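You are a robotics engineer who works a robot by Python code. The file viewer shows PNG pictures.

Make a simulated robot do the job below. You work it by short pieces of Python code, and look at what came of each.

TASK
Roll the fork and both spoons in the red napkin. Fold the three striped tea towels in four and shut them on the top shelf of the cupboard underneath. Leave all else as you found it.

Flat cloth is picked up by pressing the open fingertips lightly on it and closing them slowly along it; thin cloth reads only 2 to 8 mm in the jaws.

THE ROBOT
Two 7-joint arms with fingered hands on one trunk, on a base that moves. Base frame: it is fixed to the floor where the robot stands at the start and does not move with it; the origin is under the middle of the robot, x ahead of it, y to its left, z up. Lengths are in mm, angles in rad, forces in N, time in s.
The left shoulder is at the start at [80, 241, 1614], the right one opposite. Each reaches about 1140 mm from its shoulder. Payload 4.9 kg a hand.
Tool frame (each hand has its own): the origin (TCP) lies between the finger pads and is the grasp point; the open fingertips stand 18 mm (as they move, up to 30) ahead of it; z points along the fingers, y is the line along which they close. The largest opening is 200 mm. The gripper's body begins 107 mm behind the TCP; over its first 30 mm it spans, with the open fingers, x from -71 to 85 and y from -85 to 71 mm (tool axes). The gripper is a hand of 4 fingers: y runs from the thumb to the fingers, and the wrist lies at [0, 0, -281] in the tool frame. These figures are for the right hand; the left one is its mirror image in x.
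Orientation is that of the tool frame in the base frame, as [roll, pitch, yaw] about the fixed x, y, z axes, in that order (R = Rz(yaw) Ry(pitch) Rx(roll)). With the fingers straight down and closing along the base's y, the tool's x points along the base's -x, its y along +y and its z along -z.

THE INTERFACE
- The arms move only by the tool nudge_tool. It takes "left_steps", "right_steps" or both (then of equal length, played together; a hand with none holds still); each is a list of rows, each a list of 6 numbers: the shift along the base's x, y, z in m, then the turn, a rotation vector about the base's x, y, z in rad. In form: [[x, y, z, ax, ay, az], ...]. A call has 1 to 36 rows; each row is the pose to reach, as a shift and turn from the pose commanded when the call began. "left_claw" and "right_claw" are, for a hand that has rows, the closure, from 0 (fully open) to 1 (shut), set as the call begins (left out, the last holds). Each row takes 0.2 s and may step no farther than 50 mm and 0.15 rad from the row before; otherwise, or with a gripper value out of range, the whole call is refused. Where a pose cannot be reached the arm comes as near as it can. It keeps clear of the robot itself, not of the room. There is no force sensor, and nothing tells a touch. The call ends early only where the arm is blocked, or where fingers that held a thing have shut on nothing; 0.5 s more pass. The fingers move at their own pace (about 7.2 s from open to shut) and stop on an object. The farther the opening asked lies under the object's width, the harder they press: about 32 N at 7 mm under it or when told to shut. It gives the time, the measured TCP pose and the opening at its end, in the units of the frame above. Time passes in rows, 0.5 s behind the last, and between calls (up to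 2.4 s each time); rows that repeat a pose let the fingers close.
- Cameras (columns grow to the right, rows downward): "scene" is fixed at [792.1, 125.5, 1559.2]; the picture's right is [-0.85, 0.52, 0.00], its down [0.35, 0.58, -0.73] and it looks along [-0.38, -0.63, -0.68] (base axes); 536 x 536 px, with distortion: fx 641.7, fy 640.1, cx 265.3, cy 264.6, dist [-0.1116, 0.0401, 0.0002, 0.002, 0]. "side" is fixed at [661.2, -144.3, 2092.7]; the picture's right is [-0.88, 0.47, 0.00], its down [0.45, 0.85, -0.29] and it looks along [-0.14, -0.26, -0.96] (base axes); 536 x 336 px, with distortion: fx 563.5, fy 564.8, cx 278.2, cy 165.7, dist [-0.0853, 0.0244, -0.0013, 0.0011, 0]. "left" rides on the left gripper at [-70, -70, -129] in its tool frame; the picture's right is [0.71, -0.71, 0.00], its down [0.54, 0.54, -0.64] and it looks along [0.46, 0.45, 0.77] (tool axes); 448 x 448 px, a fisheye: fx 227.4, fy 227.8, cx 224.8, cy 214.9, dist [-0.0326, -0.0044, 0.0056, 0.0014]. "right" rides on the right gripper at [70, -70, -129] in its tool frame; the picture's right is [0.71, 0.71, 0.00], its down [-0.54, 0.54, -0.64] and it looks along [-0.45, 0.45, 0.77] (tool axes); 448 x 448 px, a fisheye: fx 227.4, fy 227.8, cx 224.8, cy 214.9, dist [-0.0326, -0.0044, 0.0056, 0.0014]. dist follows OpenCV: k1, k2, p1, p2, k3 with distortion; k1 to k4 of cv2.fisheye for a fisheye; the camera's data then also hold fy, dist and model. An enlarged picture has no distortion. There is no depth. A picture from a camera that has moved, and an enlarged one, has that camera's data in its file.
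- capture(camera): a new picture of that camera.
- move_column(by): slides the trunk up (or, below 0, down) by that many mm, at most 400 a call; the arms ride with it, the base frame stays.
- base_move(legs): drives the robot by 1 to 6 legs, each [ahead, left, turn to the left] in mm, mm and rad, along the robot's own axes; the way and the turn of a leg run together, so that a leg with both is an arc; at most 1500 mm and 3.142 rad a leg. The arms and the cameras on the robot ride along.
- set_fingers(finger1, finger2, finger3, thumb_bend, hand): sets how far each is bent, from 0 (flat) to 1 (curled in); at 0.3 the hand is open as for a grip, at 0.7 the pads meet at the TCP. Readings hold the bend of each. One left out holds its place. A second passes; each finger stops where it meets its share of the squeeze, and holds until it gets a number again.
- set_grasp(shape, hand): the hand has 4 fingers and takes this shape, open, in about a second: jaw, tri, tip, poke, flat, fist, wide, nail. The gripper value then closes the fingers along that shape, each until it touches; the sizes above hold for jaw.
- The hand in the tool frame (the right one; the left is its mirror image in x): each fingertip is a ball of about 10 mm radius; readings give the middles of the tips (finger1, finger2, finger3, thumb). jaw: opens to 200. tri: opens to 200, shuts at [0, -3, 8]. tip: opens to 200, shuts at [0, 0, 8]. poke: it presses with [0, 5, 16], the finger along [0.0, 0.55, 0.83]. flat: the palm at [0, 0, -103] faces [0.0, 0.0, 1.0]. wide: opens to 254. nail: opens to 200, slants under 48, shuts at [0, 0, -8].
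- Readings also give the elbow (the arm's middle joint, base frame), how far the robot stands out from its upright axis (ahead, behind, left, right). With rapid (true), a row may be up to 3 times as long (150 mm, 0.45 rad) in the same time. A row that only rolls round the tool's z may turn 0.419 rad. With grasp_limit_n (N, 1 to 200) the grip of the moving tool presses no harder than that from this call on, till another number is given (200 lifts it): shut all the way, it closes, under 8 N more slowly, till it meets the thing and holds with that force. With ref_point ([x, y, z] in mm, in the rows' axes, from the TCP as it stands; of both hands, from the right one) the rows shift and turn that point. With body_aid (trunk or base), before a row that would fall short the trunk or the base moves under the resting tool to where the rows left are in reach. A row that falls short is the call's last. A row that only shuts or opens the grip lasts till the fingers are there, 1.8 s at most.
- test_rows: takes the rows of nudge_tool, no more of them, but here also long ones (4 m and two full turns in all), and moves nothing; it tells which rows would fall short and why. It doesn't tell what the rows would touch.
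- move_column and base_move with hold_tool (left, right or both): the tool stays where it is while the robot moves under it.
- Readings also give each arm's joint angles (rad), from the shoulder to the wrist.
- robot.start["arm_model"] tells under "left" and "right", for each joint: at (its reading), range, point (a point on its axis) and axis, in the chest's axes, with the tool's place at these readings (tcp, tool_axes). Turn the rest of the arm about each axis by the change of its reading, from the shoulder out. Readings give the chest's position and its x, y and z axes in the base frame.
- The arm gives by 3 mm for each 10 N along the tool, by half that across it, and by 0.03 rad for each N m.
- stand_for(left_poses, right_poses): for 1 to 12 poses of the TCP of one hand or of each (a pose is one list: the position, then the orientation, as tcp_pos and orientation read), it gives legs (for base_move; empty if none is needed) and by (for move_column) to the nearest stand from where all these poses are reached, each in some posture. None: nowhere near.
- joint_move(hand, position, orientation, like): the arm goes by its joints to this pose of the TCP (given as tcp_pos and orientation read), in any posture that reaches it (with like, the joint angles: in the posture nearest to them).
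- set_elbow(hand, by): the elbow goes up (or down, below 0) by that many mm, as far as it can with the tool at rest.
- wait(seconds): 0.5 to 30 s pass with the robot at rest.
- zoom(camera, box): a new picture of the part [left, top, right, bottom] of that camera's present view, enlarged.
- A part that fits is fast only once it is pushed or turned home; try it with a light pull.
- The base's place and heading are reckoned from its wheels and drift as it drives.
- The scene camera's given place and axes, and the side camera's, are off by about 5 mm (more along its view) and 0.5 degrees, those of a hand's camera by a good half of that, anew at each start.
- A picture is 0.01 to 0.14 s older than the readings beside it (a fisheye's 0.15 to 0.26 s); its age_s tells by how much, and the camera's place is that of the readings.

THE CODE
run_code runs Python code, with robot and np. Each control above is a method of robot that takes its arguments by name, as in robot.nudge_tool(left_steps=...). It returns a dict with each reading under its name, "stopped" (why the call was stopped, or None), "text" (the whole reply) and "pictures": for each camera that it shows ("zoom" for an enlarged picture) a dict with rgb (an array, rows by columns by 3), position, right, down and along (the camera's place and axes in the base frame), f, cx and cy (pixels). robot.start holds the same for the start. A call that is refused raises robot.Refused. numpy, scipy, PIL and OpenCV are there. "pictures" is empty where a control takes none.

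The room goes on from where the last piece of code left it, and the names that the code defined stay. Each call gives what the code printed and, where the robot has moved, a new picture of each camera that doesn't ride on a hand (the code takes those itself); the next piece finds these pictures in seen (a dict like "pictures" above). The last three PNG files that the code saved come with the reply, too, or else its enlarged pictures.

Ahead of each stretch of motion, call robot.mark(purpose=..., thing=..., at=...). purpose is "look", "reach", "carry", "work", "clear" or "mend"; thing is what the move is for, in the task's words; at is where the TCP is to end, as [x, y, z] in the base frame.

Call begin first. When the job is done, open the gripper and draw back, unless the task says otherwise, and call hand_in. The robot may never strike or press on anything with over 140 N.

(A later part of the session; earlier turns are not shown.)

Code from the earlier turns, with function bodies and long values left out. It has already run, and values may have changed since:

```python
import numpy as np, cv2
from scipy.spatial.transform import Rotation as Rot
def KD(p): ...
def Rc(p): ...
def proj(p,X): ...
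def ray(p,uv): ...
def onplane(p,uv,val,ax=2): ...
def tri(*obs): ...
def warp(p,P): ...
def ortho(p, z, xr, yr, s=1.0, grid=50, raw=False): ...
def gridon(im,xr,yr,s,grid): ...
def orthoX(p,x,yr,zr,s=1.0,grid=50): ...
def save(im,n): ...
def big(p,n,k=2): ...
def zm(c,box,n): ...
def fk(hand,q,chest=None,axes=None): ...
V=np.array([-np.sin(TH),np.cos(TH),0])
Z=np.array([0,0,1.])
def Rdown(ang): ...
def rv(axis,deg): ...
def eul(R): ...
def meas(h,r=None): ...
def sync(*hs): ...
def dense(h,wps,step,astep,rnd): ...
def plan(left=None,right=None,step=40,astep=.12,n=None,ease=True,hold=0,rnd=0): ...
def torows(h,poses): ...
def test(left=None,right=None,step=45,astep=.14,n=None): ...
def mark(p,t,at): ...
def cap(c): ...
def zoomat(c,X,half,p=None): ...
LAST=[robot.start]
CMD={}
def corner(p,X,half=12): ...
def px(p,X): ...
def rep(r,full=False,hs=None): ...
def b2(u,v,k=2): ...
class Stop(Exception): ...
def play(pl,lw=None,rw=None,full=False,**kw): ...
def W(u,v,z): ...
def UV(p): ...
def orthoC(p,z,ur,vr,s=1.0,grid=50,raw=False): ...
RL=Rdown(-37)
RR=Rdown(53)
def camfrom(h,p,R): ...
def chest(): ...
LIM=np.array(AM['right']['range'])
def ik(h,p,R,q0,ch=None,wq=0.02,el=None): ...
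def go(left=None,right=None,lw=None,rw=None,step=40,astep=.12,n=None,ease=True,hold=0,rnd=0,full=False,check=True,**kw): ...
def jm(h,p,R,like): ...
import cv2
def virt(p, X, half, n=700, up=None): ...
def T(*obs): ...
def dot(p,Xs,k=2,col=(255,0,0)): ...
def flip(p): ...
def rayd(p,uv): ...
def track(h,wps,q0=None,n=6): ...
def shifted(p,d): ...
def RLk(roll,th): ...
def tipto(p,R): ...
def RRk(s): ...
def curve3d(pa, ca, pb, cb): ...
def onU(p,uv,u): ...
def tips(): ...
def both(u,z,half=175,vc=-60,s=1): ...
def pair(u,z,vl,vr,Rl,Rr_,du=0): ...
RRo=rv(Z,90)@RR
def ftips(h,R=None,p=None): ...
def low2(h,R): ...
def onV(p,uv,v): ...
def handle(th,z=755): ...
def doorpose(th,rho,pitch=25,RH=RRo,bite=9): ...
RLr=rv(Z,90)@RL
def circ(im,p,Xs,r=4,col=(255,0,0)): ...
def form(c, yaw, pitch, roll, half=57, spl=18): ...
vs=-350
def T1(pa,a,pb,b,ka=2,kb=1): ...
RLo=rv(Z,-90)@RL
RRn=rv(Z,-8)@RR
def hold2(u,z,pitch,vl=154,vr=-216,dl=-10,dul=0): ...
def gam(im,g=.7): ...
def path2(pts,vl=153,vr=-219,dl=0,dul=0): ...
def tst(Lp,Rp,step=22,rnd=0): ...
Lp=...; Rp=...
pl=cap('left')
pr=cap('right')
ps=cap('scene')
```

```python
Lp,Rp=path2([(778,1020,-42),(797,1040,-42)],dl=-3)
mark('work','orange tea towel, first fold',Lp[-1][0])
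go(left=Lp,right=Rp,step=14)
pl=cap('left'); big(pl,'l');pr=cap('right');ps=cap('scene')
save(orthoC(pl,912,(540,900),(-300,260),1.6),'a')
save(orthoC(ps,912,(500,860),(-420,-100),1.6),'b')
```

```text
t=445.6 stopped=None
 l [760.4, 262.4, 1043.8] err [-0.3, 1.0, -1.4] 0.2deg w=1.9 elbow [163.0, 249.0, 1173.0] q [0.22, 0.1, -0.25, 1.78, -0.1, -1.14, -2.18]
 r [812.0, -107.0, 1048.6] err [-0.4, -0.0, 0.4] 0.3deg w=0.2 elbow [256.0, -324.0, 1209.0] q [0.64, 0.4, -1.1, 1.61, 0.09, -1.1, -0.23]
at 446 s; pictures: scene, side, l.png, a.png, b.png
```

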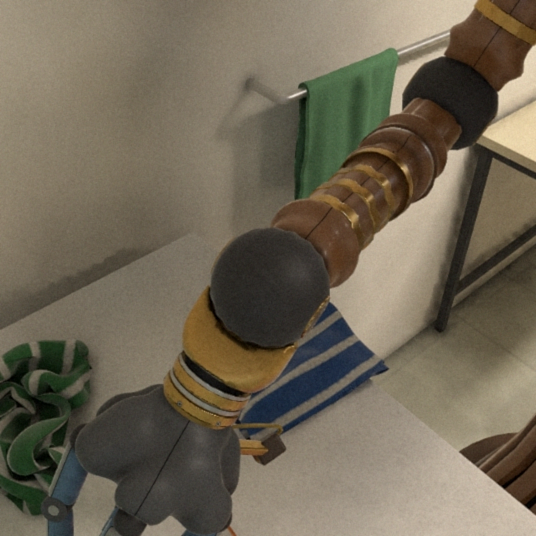

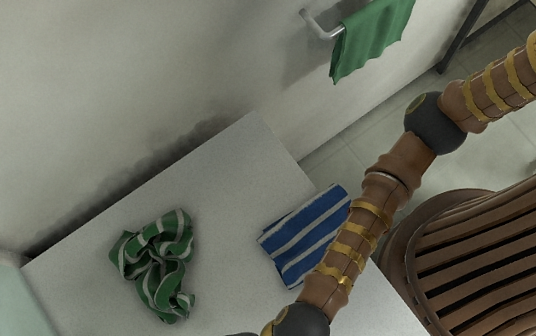

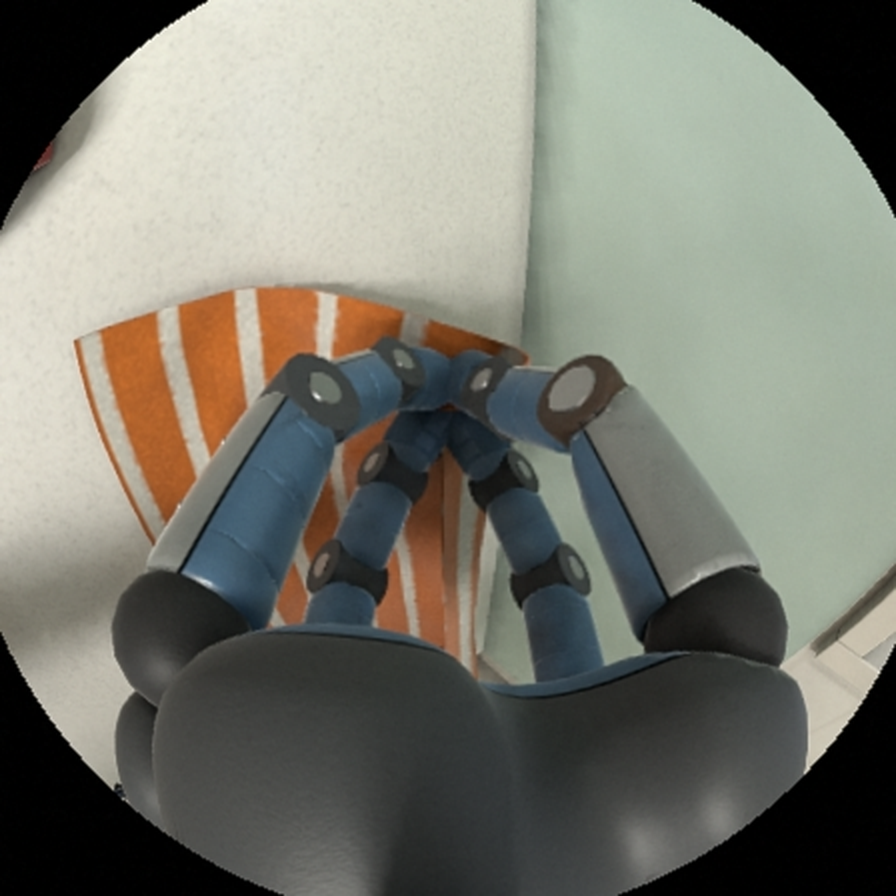

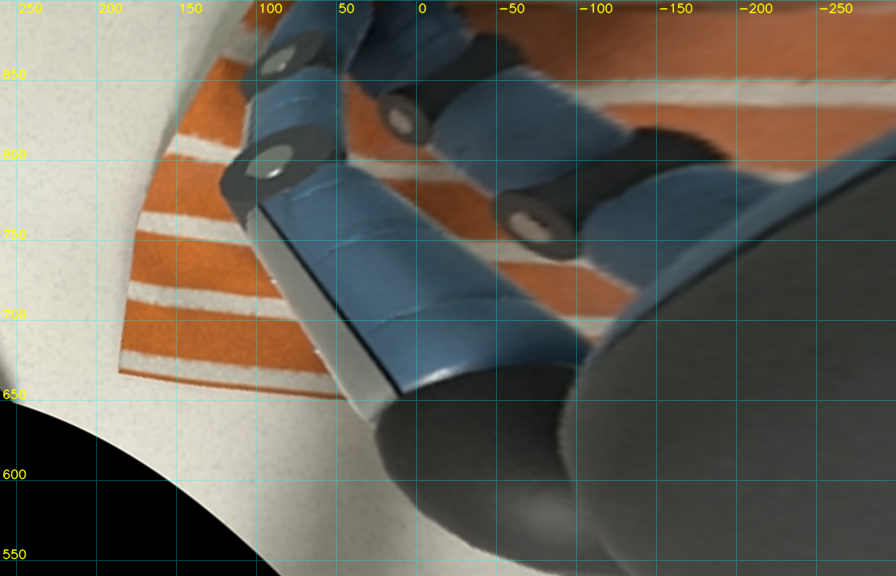

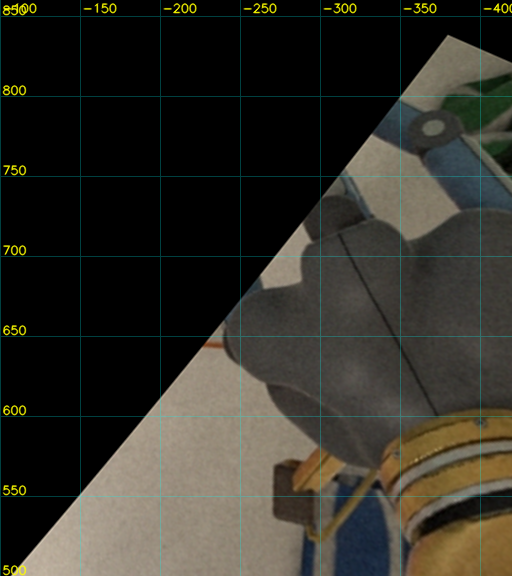

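```python
zl=zoomat('left',tips()[0]+W(0,10,-35),100)
save(gam(cv2.resize(zl['rgb'],None,fx=2,fy=2,interpolation=cv2.INTER_CUBIC)),'a')
big(pr,'r')
def chain(p,uvs,X0,d=43.5,k=2):
    out=[];X=X0;c=np.array(p['position'],float)
    for uv in uvs:
        a=rayd(p,b2(*uv)) if k==2 else rayd(p,uv)
        a=np.array(a,float).ravel()[-3:];a/=np.linalg.norm(a)
        t0=(X-c)@a;h2=d*d-(np.linalg.norm(X-c)**2-t0*t0)
        sol=[c+a*(t0-np.sqrt(max(h2,0))),c+a*(t0+np.sqrt(max(h2,0)))]
        print(uv,round(h2),[UV(s).round().tolist() for s in sol]);X=sol[0];out.append(X)
    return out
print(UV(np.array(pl['position'])).round(),UV(tips()[0]).round())
X3=onplane(pl,b2(245,289),912);print(UV(X3).round())
o=chain(pl,[(327,293),(416,315),(513,350)],X3)
```

```text
[ 703.  253. 1139.] [ 797.  153. 1037.]
[763. 173. 912.]
(327, 293) -6367 [[734.0, 260.0, 910.0], [734.0, 260.0, 910.0]]
(416, 315) 1330 [[746.0, 248.0, 951.0], [762.0, 247.0, 880.0]]
(513, 350) 1394 [[752.0, 240.0, 993.0], [775.0, 233.0, 923.0]]
at 446 s; pictures: a.png, r.png
```

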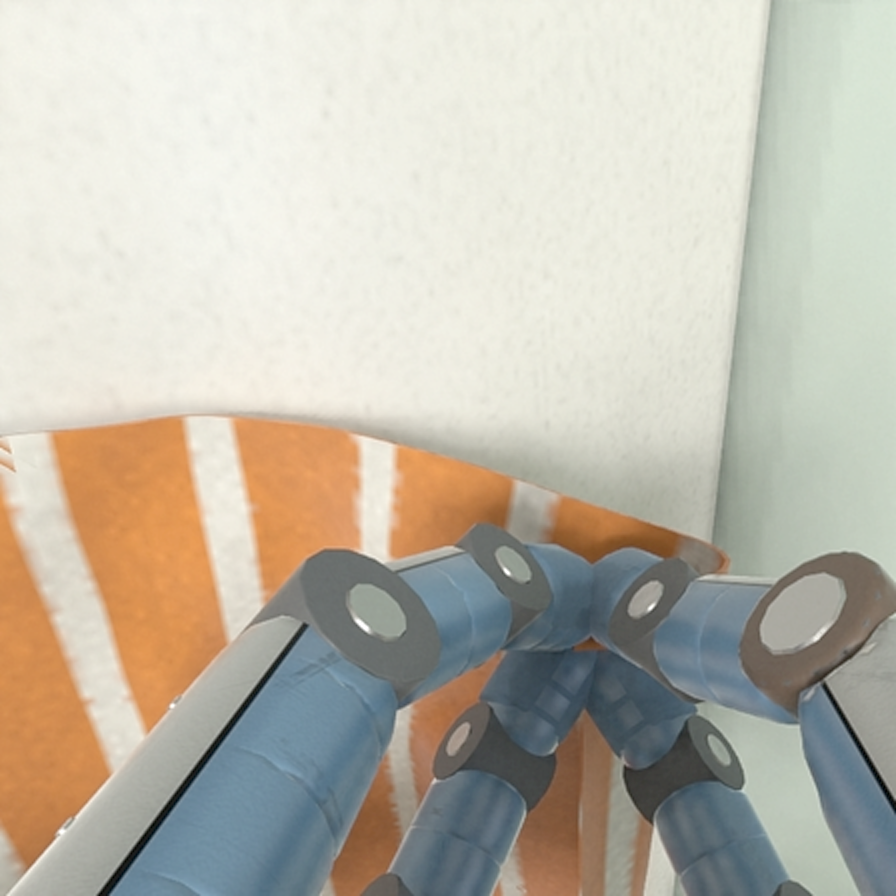

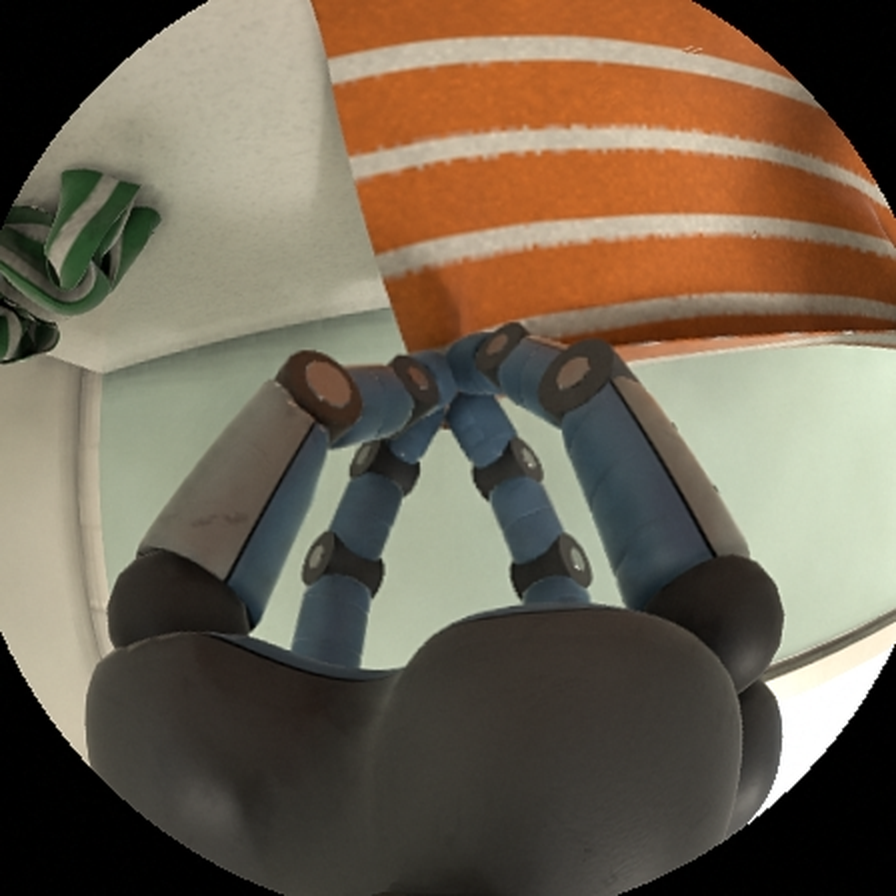

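```python
Lp,Rp=path2([(776,1038,-36),(738,1003,-24),(703,968,-12),(685,950,-6)],vl=155,vr=-219,dl=0,dul=14)
print(tst(Lp,Rp,14))
mark('work','orange tea towel, first fold',Lp[-1][0])
go(left=Lp,right=Rp,step=14)
pl=cap('left');pr=cap('right');ps=cap('scene')
big(pl,'l');big(pr,'r')
a=np.array(orthoC(pl,913,(580,900),(-100,260),1.5));b=np.array(orthoC(pr,913,(580,900),(-330,30),1.5))
save(np.hstack([a,b]),'a')
```

```text
every row is in reach
t=448.9 stopped=None
 l [669.5, 251.5, 959.8] err [0.0, 0.9, -1.1] 0.3deg w=1.9 elbow [224.0, 261.0, 1188.0] q [0.21, 0.24, -0.24, 1.57, 0.04, -1.69, -2.18]
 r [706.8, -122.0, 961.4] err [-0.9, -0.3, 0.5] 0.3deg w=0.2 elbow [307.0, -325.0, 1235.0] q [0.5, 0.52, -1.06, 1.42, 0.41, -1.58, -0.25]
at 449 s; pictures: scene, side, l.png, r.png, a.png
```

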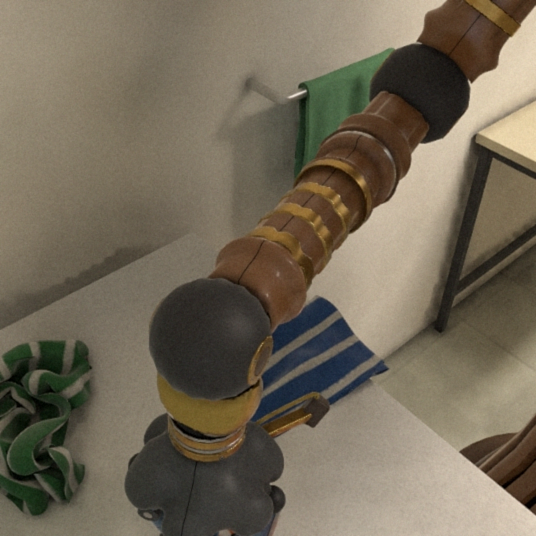

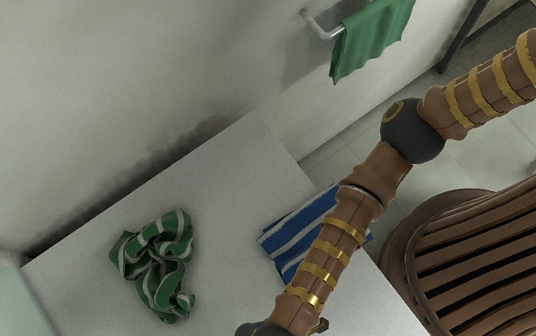

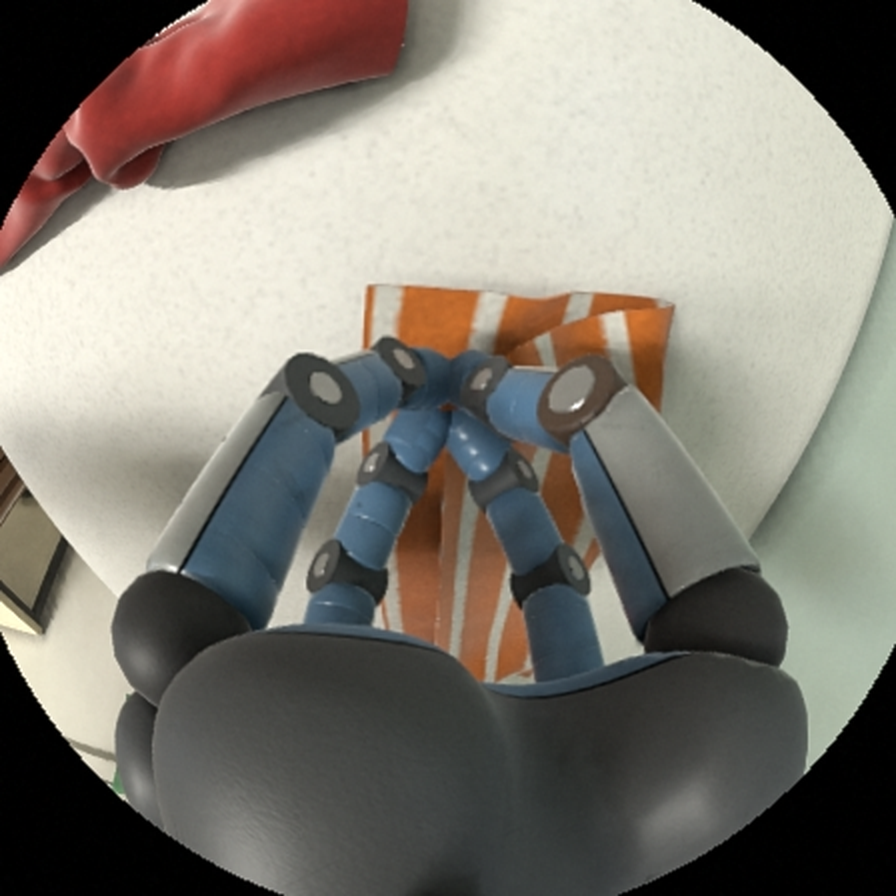

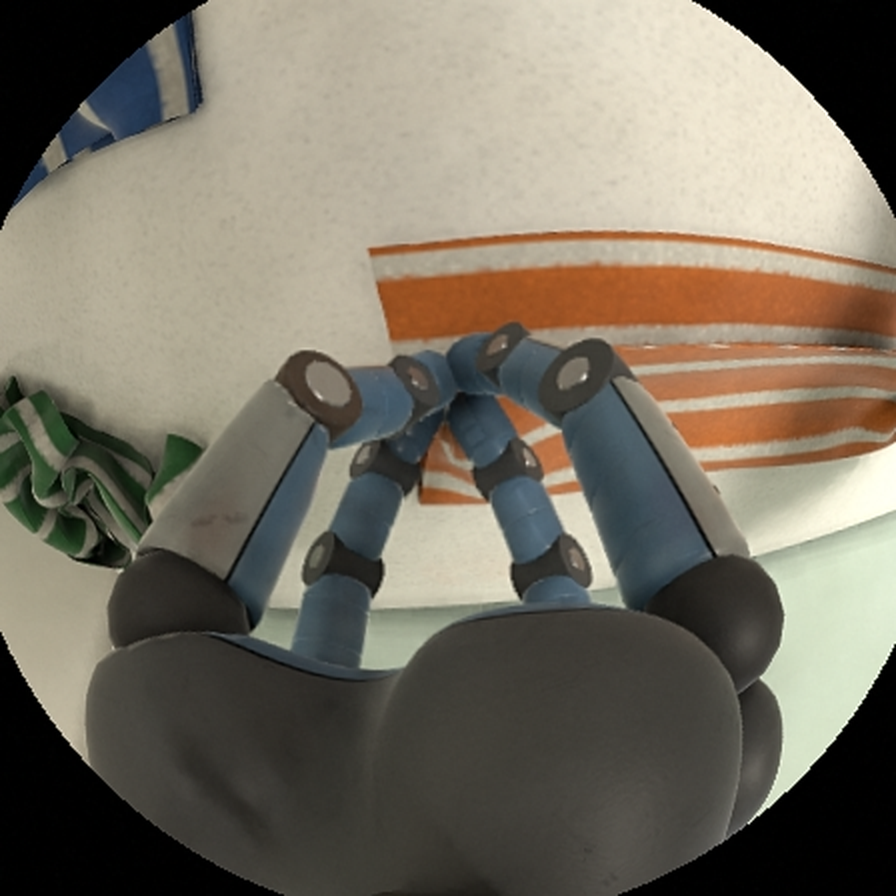

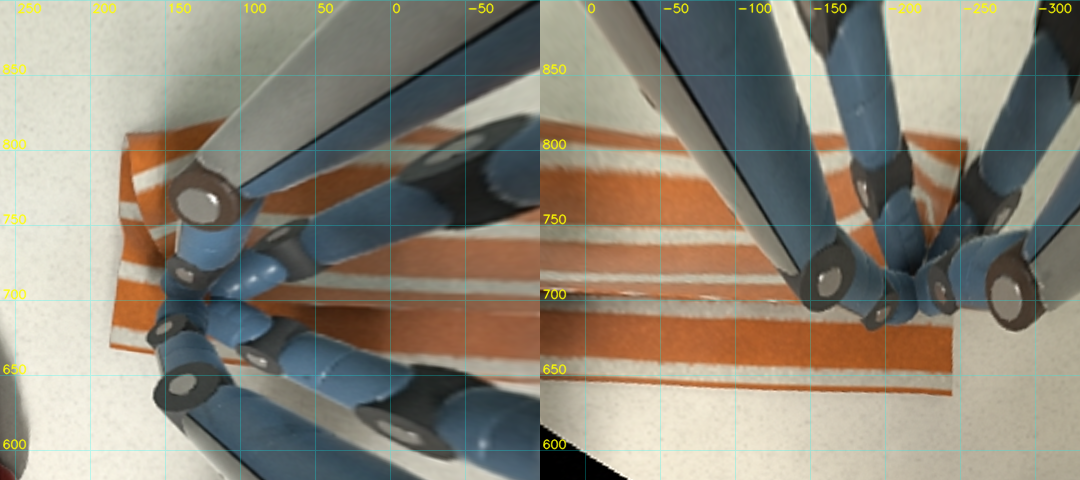

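```python
def h2(ul,zl,ur,zr,pt,vl=155,vr=-218):
    return tipto(W(ul,vl,zl),rv(V,pt)@RLo),tipto(W(ur,vr,zr),rv(V,pt)@RRn)
a=[h2(688,944,667,947,-3),h2(677,934,653,938,0),h2(671,927,649,927,0)]
mark('work','orange tea towel, first fold',a[-1][0][0])
go(left=[x[0] for x in a],right=[x[1] for x in a],step=9)
pl=cap('left');pr=cap('right')
big(pl,'l');big(pr,'r')
a=np.array(orthoC(pl,914,(580,900),(-100,260),1.5));b=np.array(orthoC(pr,914,(580,900),(-330,30),1.5))
save(np.hstack([a,b]),'a')
```

```text
t=450.8 stopped=None
 l [642.3, 247.8, 936.7] err [-0.6, 0.9, -1.3] 0.4deg w=1.9 elbow [224.0, 261.0, 1188.0] q [0.21, 0.24, -0.24, 1.52, 0.05, -1.74, -2.18]
 r [672.1, -125.6, 938.3] err [-0.9, -0.0, 0.3] 0.4deg w=0.2 elbow [302.0, -324.0, 1232.0] q [0.51, 0.5, -1.07, 1.39, 0.44, -1.63, -0.25]
at 451 s; pictures: scene, side, l.png, r.png, a.png
```

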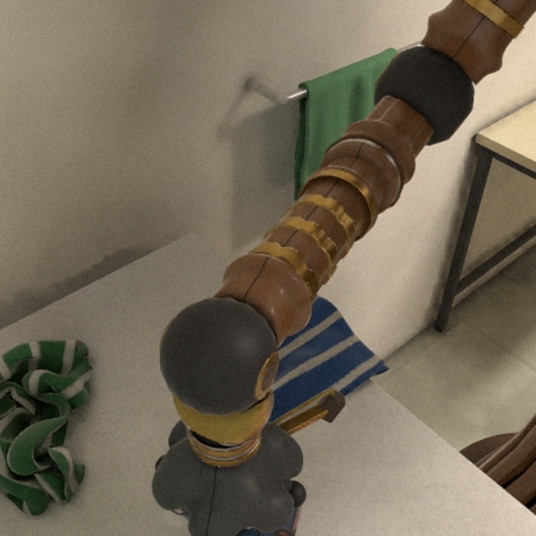

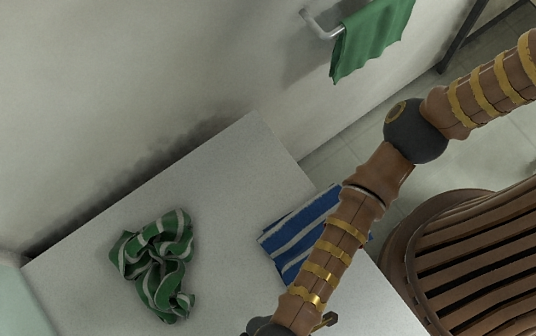

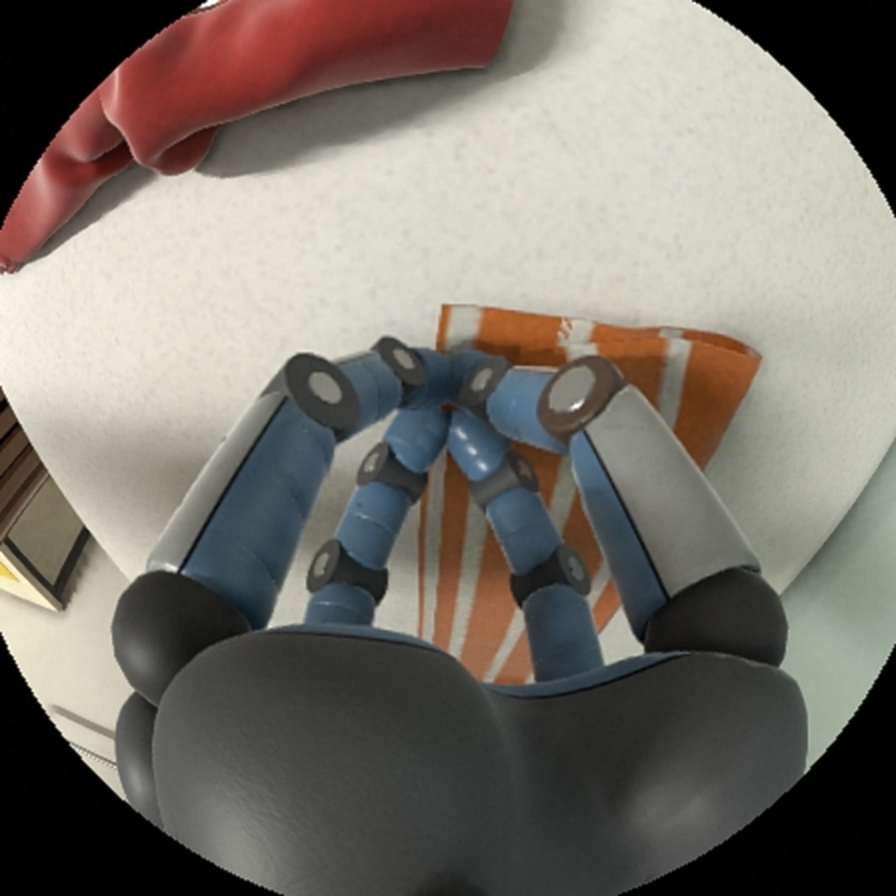

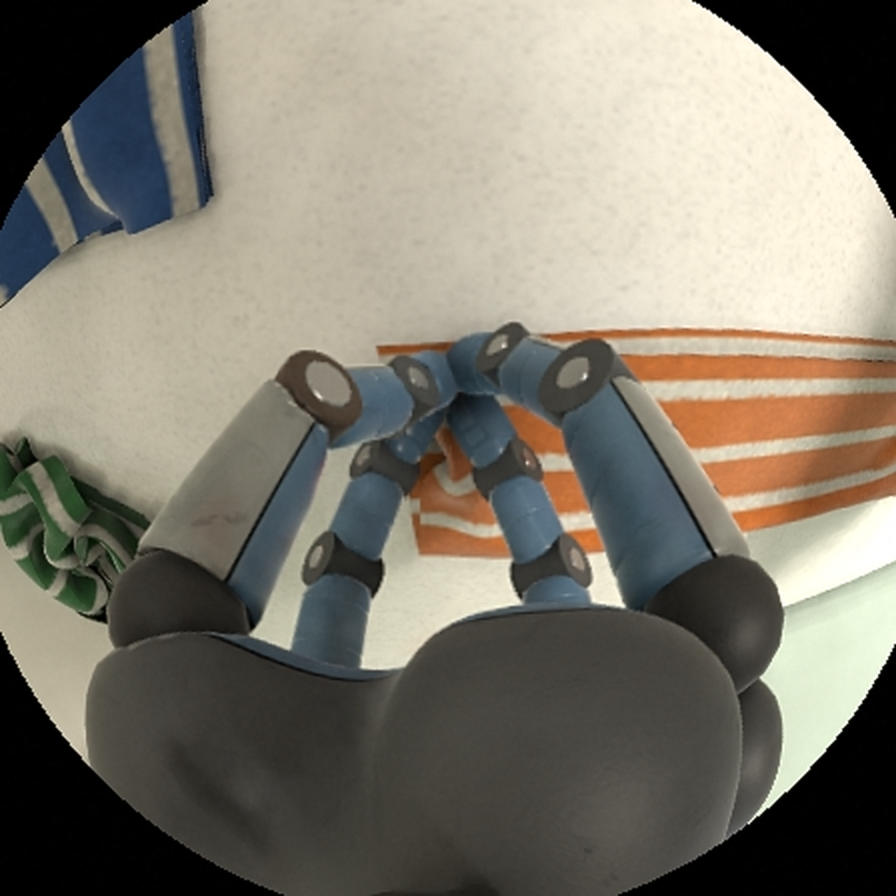

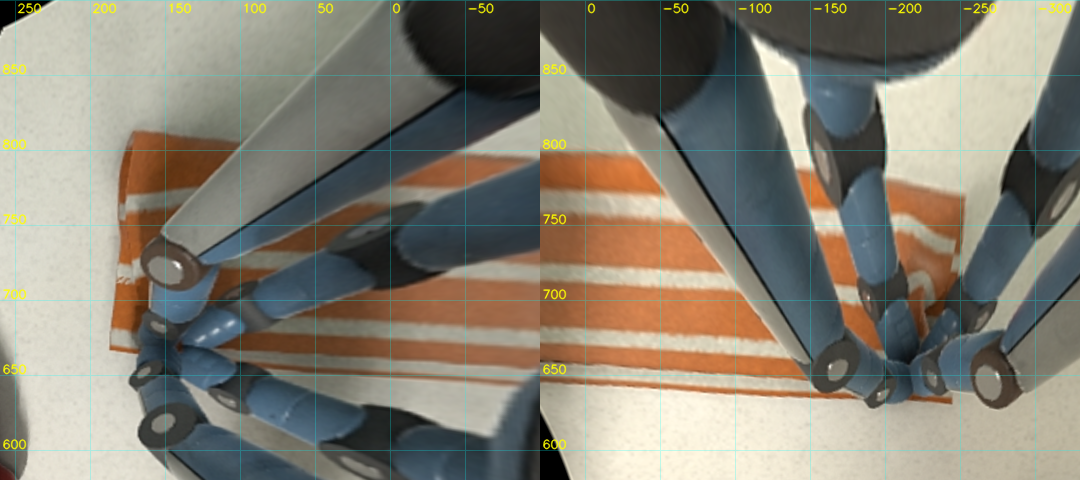

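```python
print([UV(t).round(1) for t in tips()], LAST[0]['t'])
pL,R_L=CMD['left'];pR,R_R=CMD['right']
mark('clear','orange tea towel',pL+Z*70)
go(left=[(pL+Z*2,R_L)],right=[(pR+Z*2,R_R)],lw=60,rw=60,n=9,ease=False)
go(left=[(pL+Z*70,R_L)],right=[(pR+Z*70,R_R)],step=20)
pl=cap('left');pr=cap('right')
big(pl,'l');big(pr,'r')
a=np.array(orthoC(pl,914,(580,900),(-100,260),1.5));b=np.array(orthoC(pr,914,(580,900),(-330,30),1.5))
save(np.hstack([a,b]),'a')
```

```text
[array([671., 155., 927.]), array([ 649., -218.,  927.])] 450.8
t=453.6 stopped=None
 l [642.4, 248.1, 939.0] err [-0.5, 1.2, -1.0] 0.3deg w=60.7 elbow [224.0, 261.0, 1189.0] q [0.21, 0.24, -0.24, 1.52, 0.05, -1.75, -2.18]
 r [672.3, -125.3, 940.8] err [-0.7, 0.3, 0.8] 0.3deg w=60.3 elbow [302.0, -324.0, 1232.0] q [0.51, 0.51, -1.07, 1.39, 0.44, -1.64, -0.25]
t=455.0 stopped=None
 l [642.5, 247.8, 1006.9] err [-0.4, 0.9, -1.1] 0.4deg w=60.7 elbow [234.0, 263.0, 1192.0] q [0.21, 0.26, -0.24, 1.65, 0.06, -1.9, -2.17]
 r [672.2, -126.0, 1008.5] err [-0.8, -0.4, 0.5] 0.4deg w=60.3 elbow [309.0, -331.0, 1238.0] q [0.52, 0.53, -1.04, 1.53, 0.46, -1.78, -0.22]
at 455 s; pictures: scene, side, l.png, r.png, a.png
```

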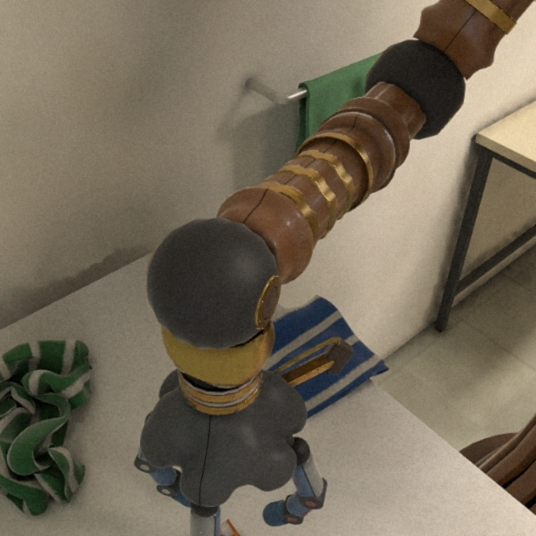

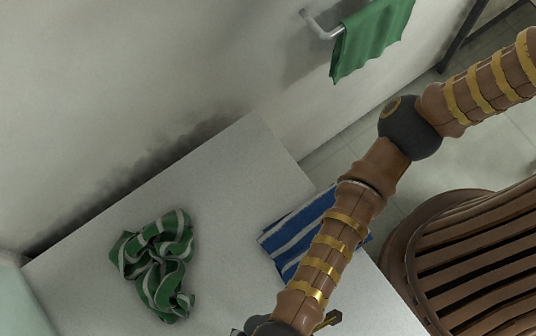

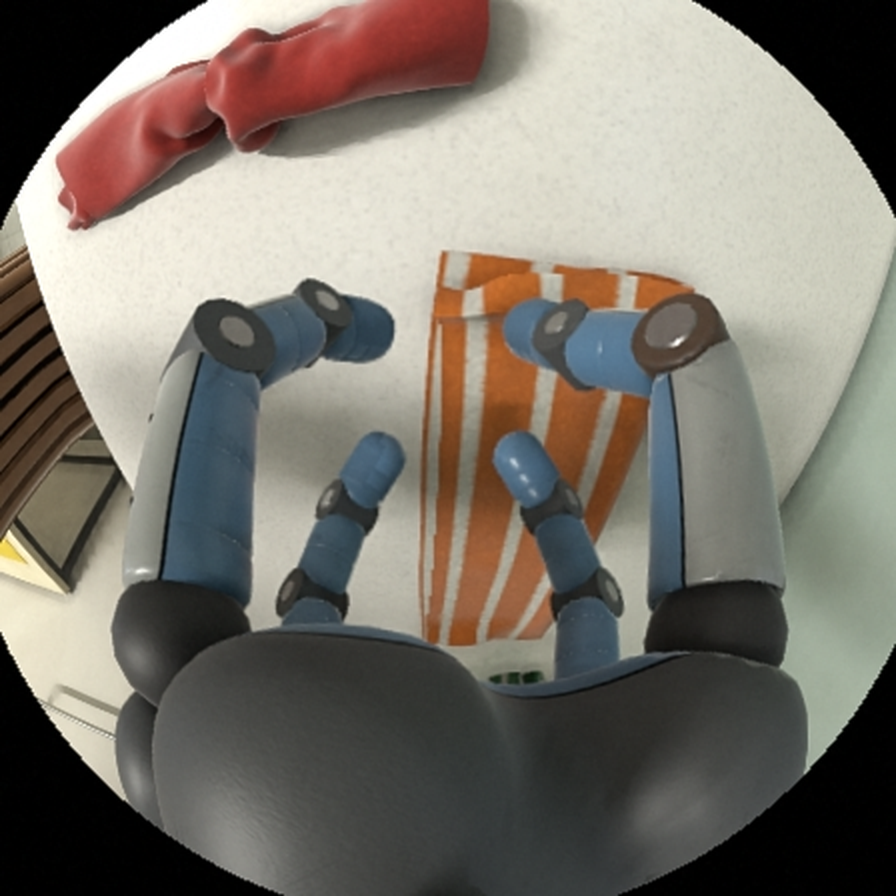

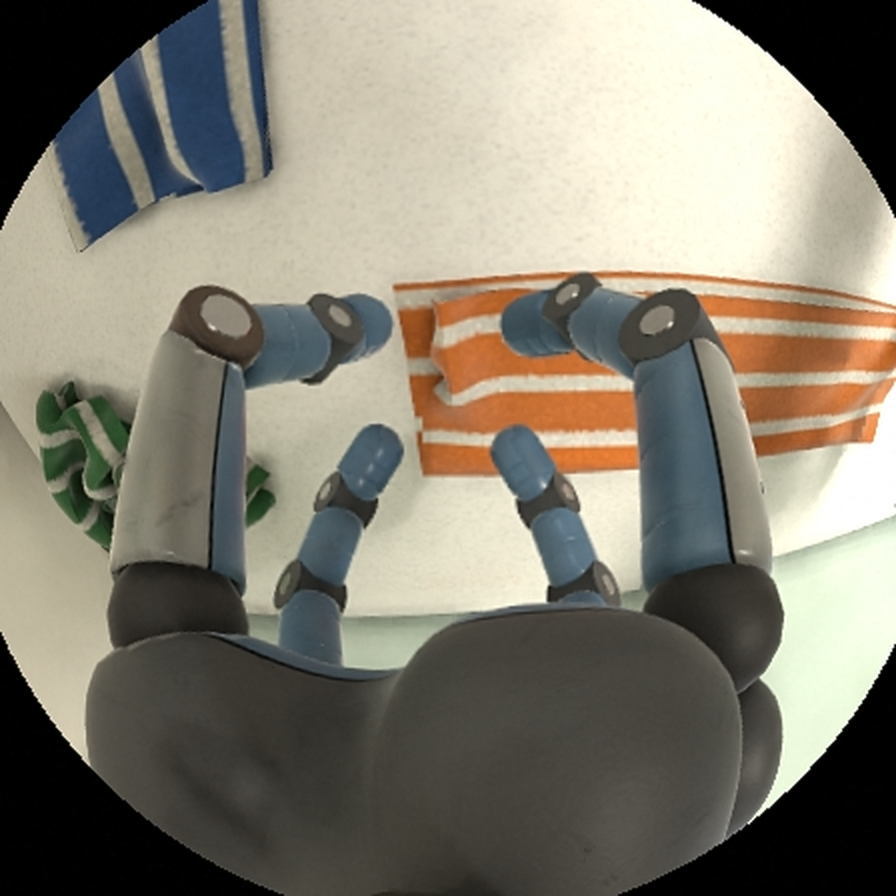

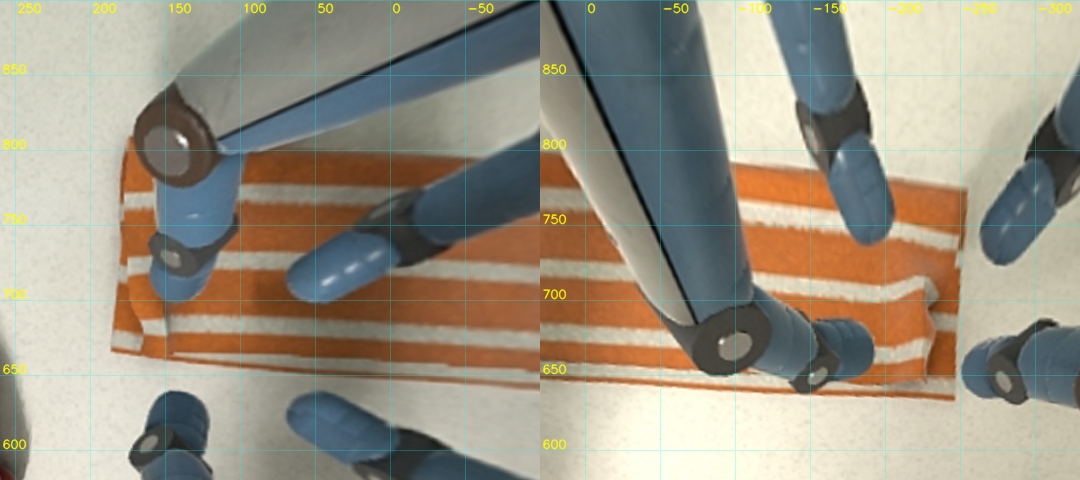

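```python
z1=zoomat('right',W(685,-220,915),75); z2=zoomat('left',W(690,160,915),75)
save(np.hstack([cv2.resize(z['rgb'],None,fx=1.5,fy=1.5,interpolation=cv2.INTER_CUBIC) for z in (z2,z1)]),'a')
RG4=pr
```

```text
at 455 s; pictures: a.png
```

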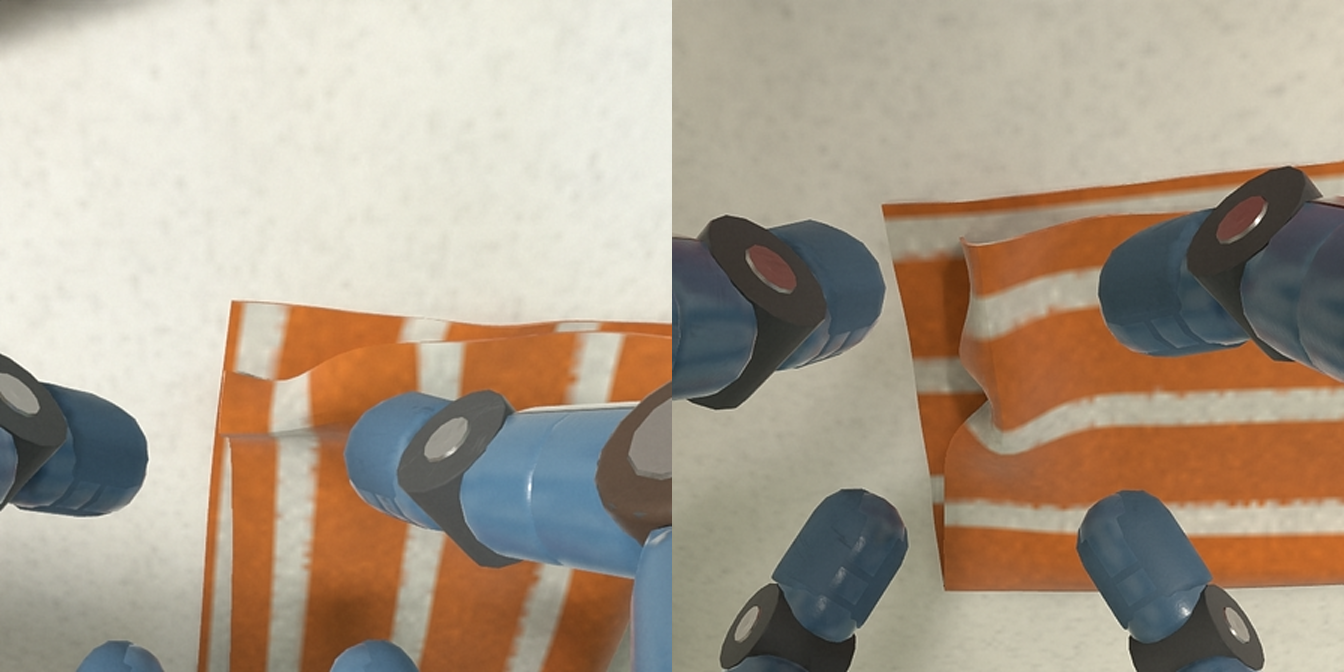

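```python
print(LIM.T)
def trk(h,wps,dz=0,q0=None,n=5,start=None,pr_=True):
    c_,ax=chest();ch=(np.array(c_)+Z*dz,ax)
    q=np.array(LAST[0][h+'_joint angles']) if q0 is None else q0
    p0,R0=CMD[h] if start is None else start
    for p,R in wps:
        for s in np.linspace(0,1,n+1)[1:]:
            Rs=Rot.from_rotvec(s*Rot.from_matrix(R@R0.T).as_rotvec()).as_matrix()@R0
            q,e,ea,pts=ik(h,p0+(p-p0)*s,Rs,q,ch=ch)
        if pr_: print(h[0],UV(p).round(0),q.round(2),round(e,1),round(ea,1),np.round(pts[3]))
        p0,R0=p,R
    return q
vm=-32
fp=[form(W(715,vm,1010),0,-3,-17),form(W(690,-45,1135),-10,-12,-13),form(W(645,-180,1185),-52,-22,-5),form(W(605,vs,1170),-90,-28,0),form(W(535,vs,1095),-90,-30,0,63),form(W(366,vs,945),-90,-36,0,63)]
for dz in (0,-70):
    print('dz',dz)
    trk('left',[(W(650,60,1000),rv(Z,0)@RL),(W(646,-30,928.3),RLr),tipto(W(670,-30,936),rv(V,-36)@RLr)]+[f[0] for f in fp],dz)
    trk('right',[(W(790,-130,1000),rv(Z,45)@RR),(W(806,-38,928.3),RRo)]+[f[1] for f in fp],dz)
for nme in ['RL','RR','RLo','RLr','RRo','RRn']: print(nme,np.round(globals()[nme][:,0],2))
print(np.round(CMD['left'][1][:,0],2),np.round(CMD['right'][1][:,0],2))
```

```text
[[-1.8675  -1.15192 -2.56563  0.03491 -2.86234 -2.00713 -3.00197]
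 [ 1.8675   2.16421  2.56563  2.56563  2.86234  2.00713  3.00197]]
dz 0
l [ 650.   60. 1000.] [-0.1   0.26 -0.09  1.63  0.02 -1.89 -0.46] 0.0 0.0 [ 237.  226. 1191.]
l [646. -30. 928.] [-0.38  0.31  0.09  1.38 -0.03 -1.69  1.22] 0.0 0.0 [ 248.  183. 1199.]
l [664. -30. 945.] [-0.46  0.02  0.    1.67 -0.37 -1.17  1.44] 0.0 0.0 [ 126.  224. 1166.]
l [ 651.  -32. 1019.] [-0.48 -0.   -0.01  1.85 -0.39 -1.31  1.41] 0.0 0.0 [ 118.  226. 1165.]
l [ 626.  -34. 1143.] [-0.48 -0.03 -0.02  2.16 -0.35 -1.46  1.16] 0.0 0.0 [ 108.  231. 1164.]
l [ 604. -132. 1193.] [-0.5   0.11 -0.06  2.17 -0.13 -1.58  0.47] 0.0 0.0 [ 158.  200. 1172.]
l [ 600. -290. 1179.] [-0.57  0.38 -0.21  1.81 -0.1  -1.63  0.03] 0.0 0.0 [ 249.  127. 1212.]
l [ 530. -284. 1104.] [-0.62  0.2  -0.26  1.86 -0.21 -1.5   0.12] 0.0 0.0 [ 180.  162. 1182.]
l [ 360. -284.  954.] [-0.79 -0.05 -0.42  1.72 -0.55 -1.23  0.52] 0.0 0.0 [  82.  221. 1164.]
r [ 790. -130. 1000.] [ 0.08  0.92 -1.05  0.83  0.77 -1.45 -1.09] 0.0 0.0 [ 452. -231. 1358.]
r [806. -38. 928.] [-0.32  1.04 -1.01  0.19  0.93 -1.12 -2.  ] 11.0 1.7 [ 449.  -78. 1406.]
r [ 772.  -32. 1021.] [ 0.    0.93 -1.12  0.93  0.79 -1.47 -1.69] 0.0 0.0 [ 453. -200. 1362.]
r [ 745.  -55. 1146.] [ 0.2   0.9  -1.1   1.4   0.73 -1.72 -1.4 ] 0.0 0.0 [ 446. -270. 1352.]
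r [ 678. -227. 1196.] [ 0.62  0.62 -0.94  1.86  0.66 -1.86 -1.01] 0.0 0.0 [ 329. -370. 1263.]
r [ 600. -410. 1179.] [ 1.    0.3  -0.71  2.01  0.71 -1.82 -0.96] 0.0 0.0 [ 193. -360. 1197.]
r [ 530. -416. 1104.] [ 1.15  0.03 -0.66  2.06  0.6  -1.79 -1.27] 0.0 0.0 [ 125. -269. 1168.]
r [ 360. -416.  954.] [ 1.28 -0.37 -0.26  1.99  0.6  -1.69 -2.  ] 0.0 0.0 [  57. -115. 1182.]
dz -70
l [ 650.   60. 1000.] [ 0.45  0.4  -0.81  1.74  0.31 -2.01 -0.2 ] 0.0 0.0 [ 277.  307. 1142.]
l [646. -30. 928.] [ 0.08  0.37 -0.54  1.53  0.19 -1.84  1.4 ] 0.0 0.0 [ 277.  240. 1137.]
l [664. -30. 945.] [ 0.14  0.04 -0.62  1.82 -0.34 -1.34  1.4 ] 0.0 0.0 [ 136.  228. 1097.]
l [ 651.  -32. 1019.] [ 0.12  0.05 -0.63  1.98 -0.36 -1.48  1.37] 0.0 0.0 [ 140.  228. 1097.]
l [ 626.  -34. 1143.] [ 0.12  0.08 -0.65  2.25 -0.32 -1.65  1.15] 0.0 0.0 [ 154.  228. 1099.]
l [ 604. -132. 1193.] [ 0.08  0.28 -0.72  2.24 -0.03 -1.78  0.62] 0.0 0.0 [ 236.  230. 1120.]
l [ 600. -290. 1179.] [-0.12  0.61 -0.83  1.87  0.17 -1.77  0.32] 0.0 0.0 [ 355.  183. 1190.]
l [ 530. -284. 1104.] [-0.08  0.4  -0.95  1.95 -0.02 -1.69  0.33] 0.0 0.0 [ 276.  197. 1140.]
l [ 360. -284.  954.] [-0.08 -0.06 -1.1   1.88 -0.55 -1.35  0.4 ] 0.0 0.0 [  69.  209. 1095.]
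r [ 790. -130. 1000.] [ 0.14  0.95 -1.04  1.    0.78 -1.6  -1.04] 0.0 0.0 [ 459. -254. 1299.]
r [806. -38. 928.] [-0.17  1.04 -1.08  0.52  0.9  -1.33 -1.86] 0.0 0.0 [ 467. -134. 1334.]
r [ 772.  -32. 1021.] [ 0.06  0.99 -1.13  1.07  0.84 -1.59 -1.63] 0.0 0.0 [ 467. -220. 1311.]
r [ 745.  -55. 1146.] [ 0.2   0.99 -1.08  1.46  0.81 -1.81 -1.35] 0.0 0.0 [ 467. -277. 1315.]
r [ 678. -227. 1196.] [ 0.59  0.73 -0.9   1.9   0.77 -1.95 -0.91] 0.0 0.0 [ 364. -385. 1227.]
r [ 600. -410. 1179.] [ 0.96  0.41 -0.68  2.07  0.8  -1.91 -0.82] 0.0 0.0 [ 223. -394. 1148.]
r [ 530. -416. 1104.] [ 1.13  0.13 -0.67  2.16  0.68 -1.9  -1.11] 0.0 0.0 [ 145. -308. 1105.]
r [ 360. -416.  954.] [ 1.28 -0.36 -0.28  2.16  0.62 -1.83 -1.88] 0.0 0.0 [  59. -118. 1111.]
RL [0.6 0.8 0. ]
RR [-0.8  0.6  0. ]
RLo [ 0.8 -0.6  0. ]
RLr [-0.8  0.6  0. ]
RRo [-0.6 -0.8  0. ]
RRn [-0.71  0.71  0.  ]
[ 0.8 -0.6  0. ] [-0.71  0.71  0.  ]
at 455 s; pictures: none, as the robot has not moved
```

```python
Lp=[(W(655,90,1000),RL),(W(646,-20,985),rv(Z,75)@RL),(W(646,-30,955),RLr)]
Rp=[(W(700,-220,1010),rv(Z,20)@RR),(W(760,-225,1010),rv(Z,65)@RR),(W(785,-225,1010),RRo)]
print(tst(Lp,Rp,30))
mark('reach','orange tea towel, middle of the open edge',W(646,-30,928))
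go(left=Lp,right=Rp,lw=70,rw=70,step=30,astep=.14)
pl=cap('left');pr=cap('right')
big(pl,'l');big(pr,'r')
a=np.array(orthoC(pl,914,(580,900),(-210,150),1.5));b=np.array(orthoC(pr,914,(580,900),(-300,60),1.5))
save(np.hstack([a,b]),'a')
```

```text
every row is in reach
t=461.4 stopped=None
 l [643.7, 61.2, 954.2] err [-0.2, 1.0, -0.8] 0.4deg w=70.1 elbow [243.0, 181.0, 1201.0] q [-0.38, 0.3, 0.09, 1.46, -0.02, -1.76, 1.21]
 r [808.4, -113.7, 1010.5] err [-0.3, -0.1, 0.5] 0.4deg w=70.1 elbow [445.0, -314.0, 1363.0] q [0.3, 0.94, -1.21, 0.97, 0.87, -1.47, -1.91]
at 461 s; pictures: scene, side, l.png, r.png, a.png
```

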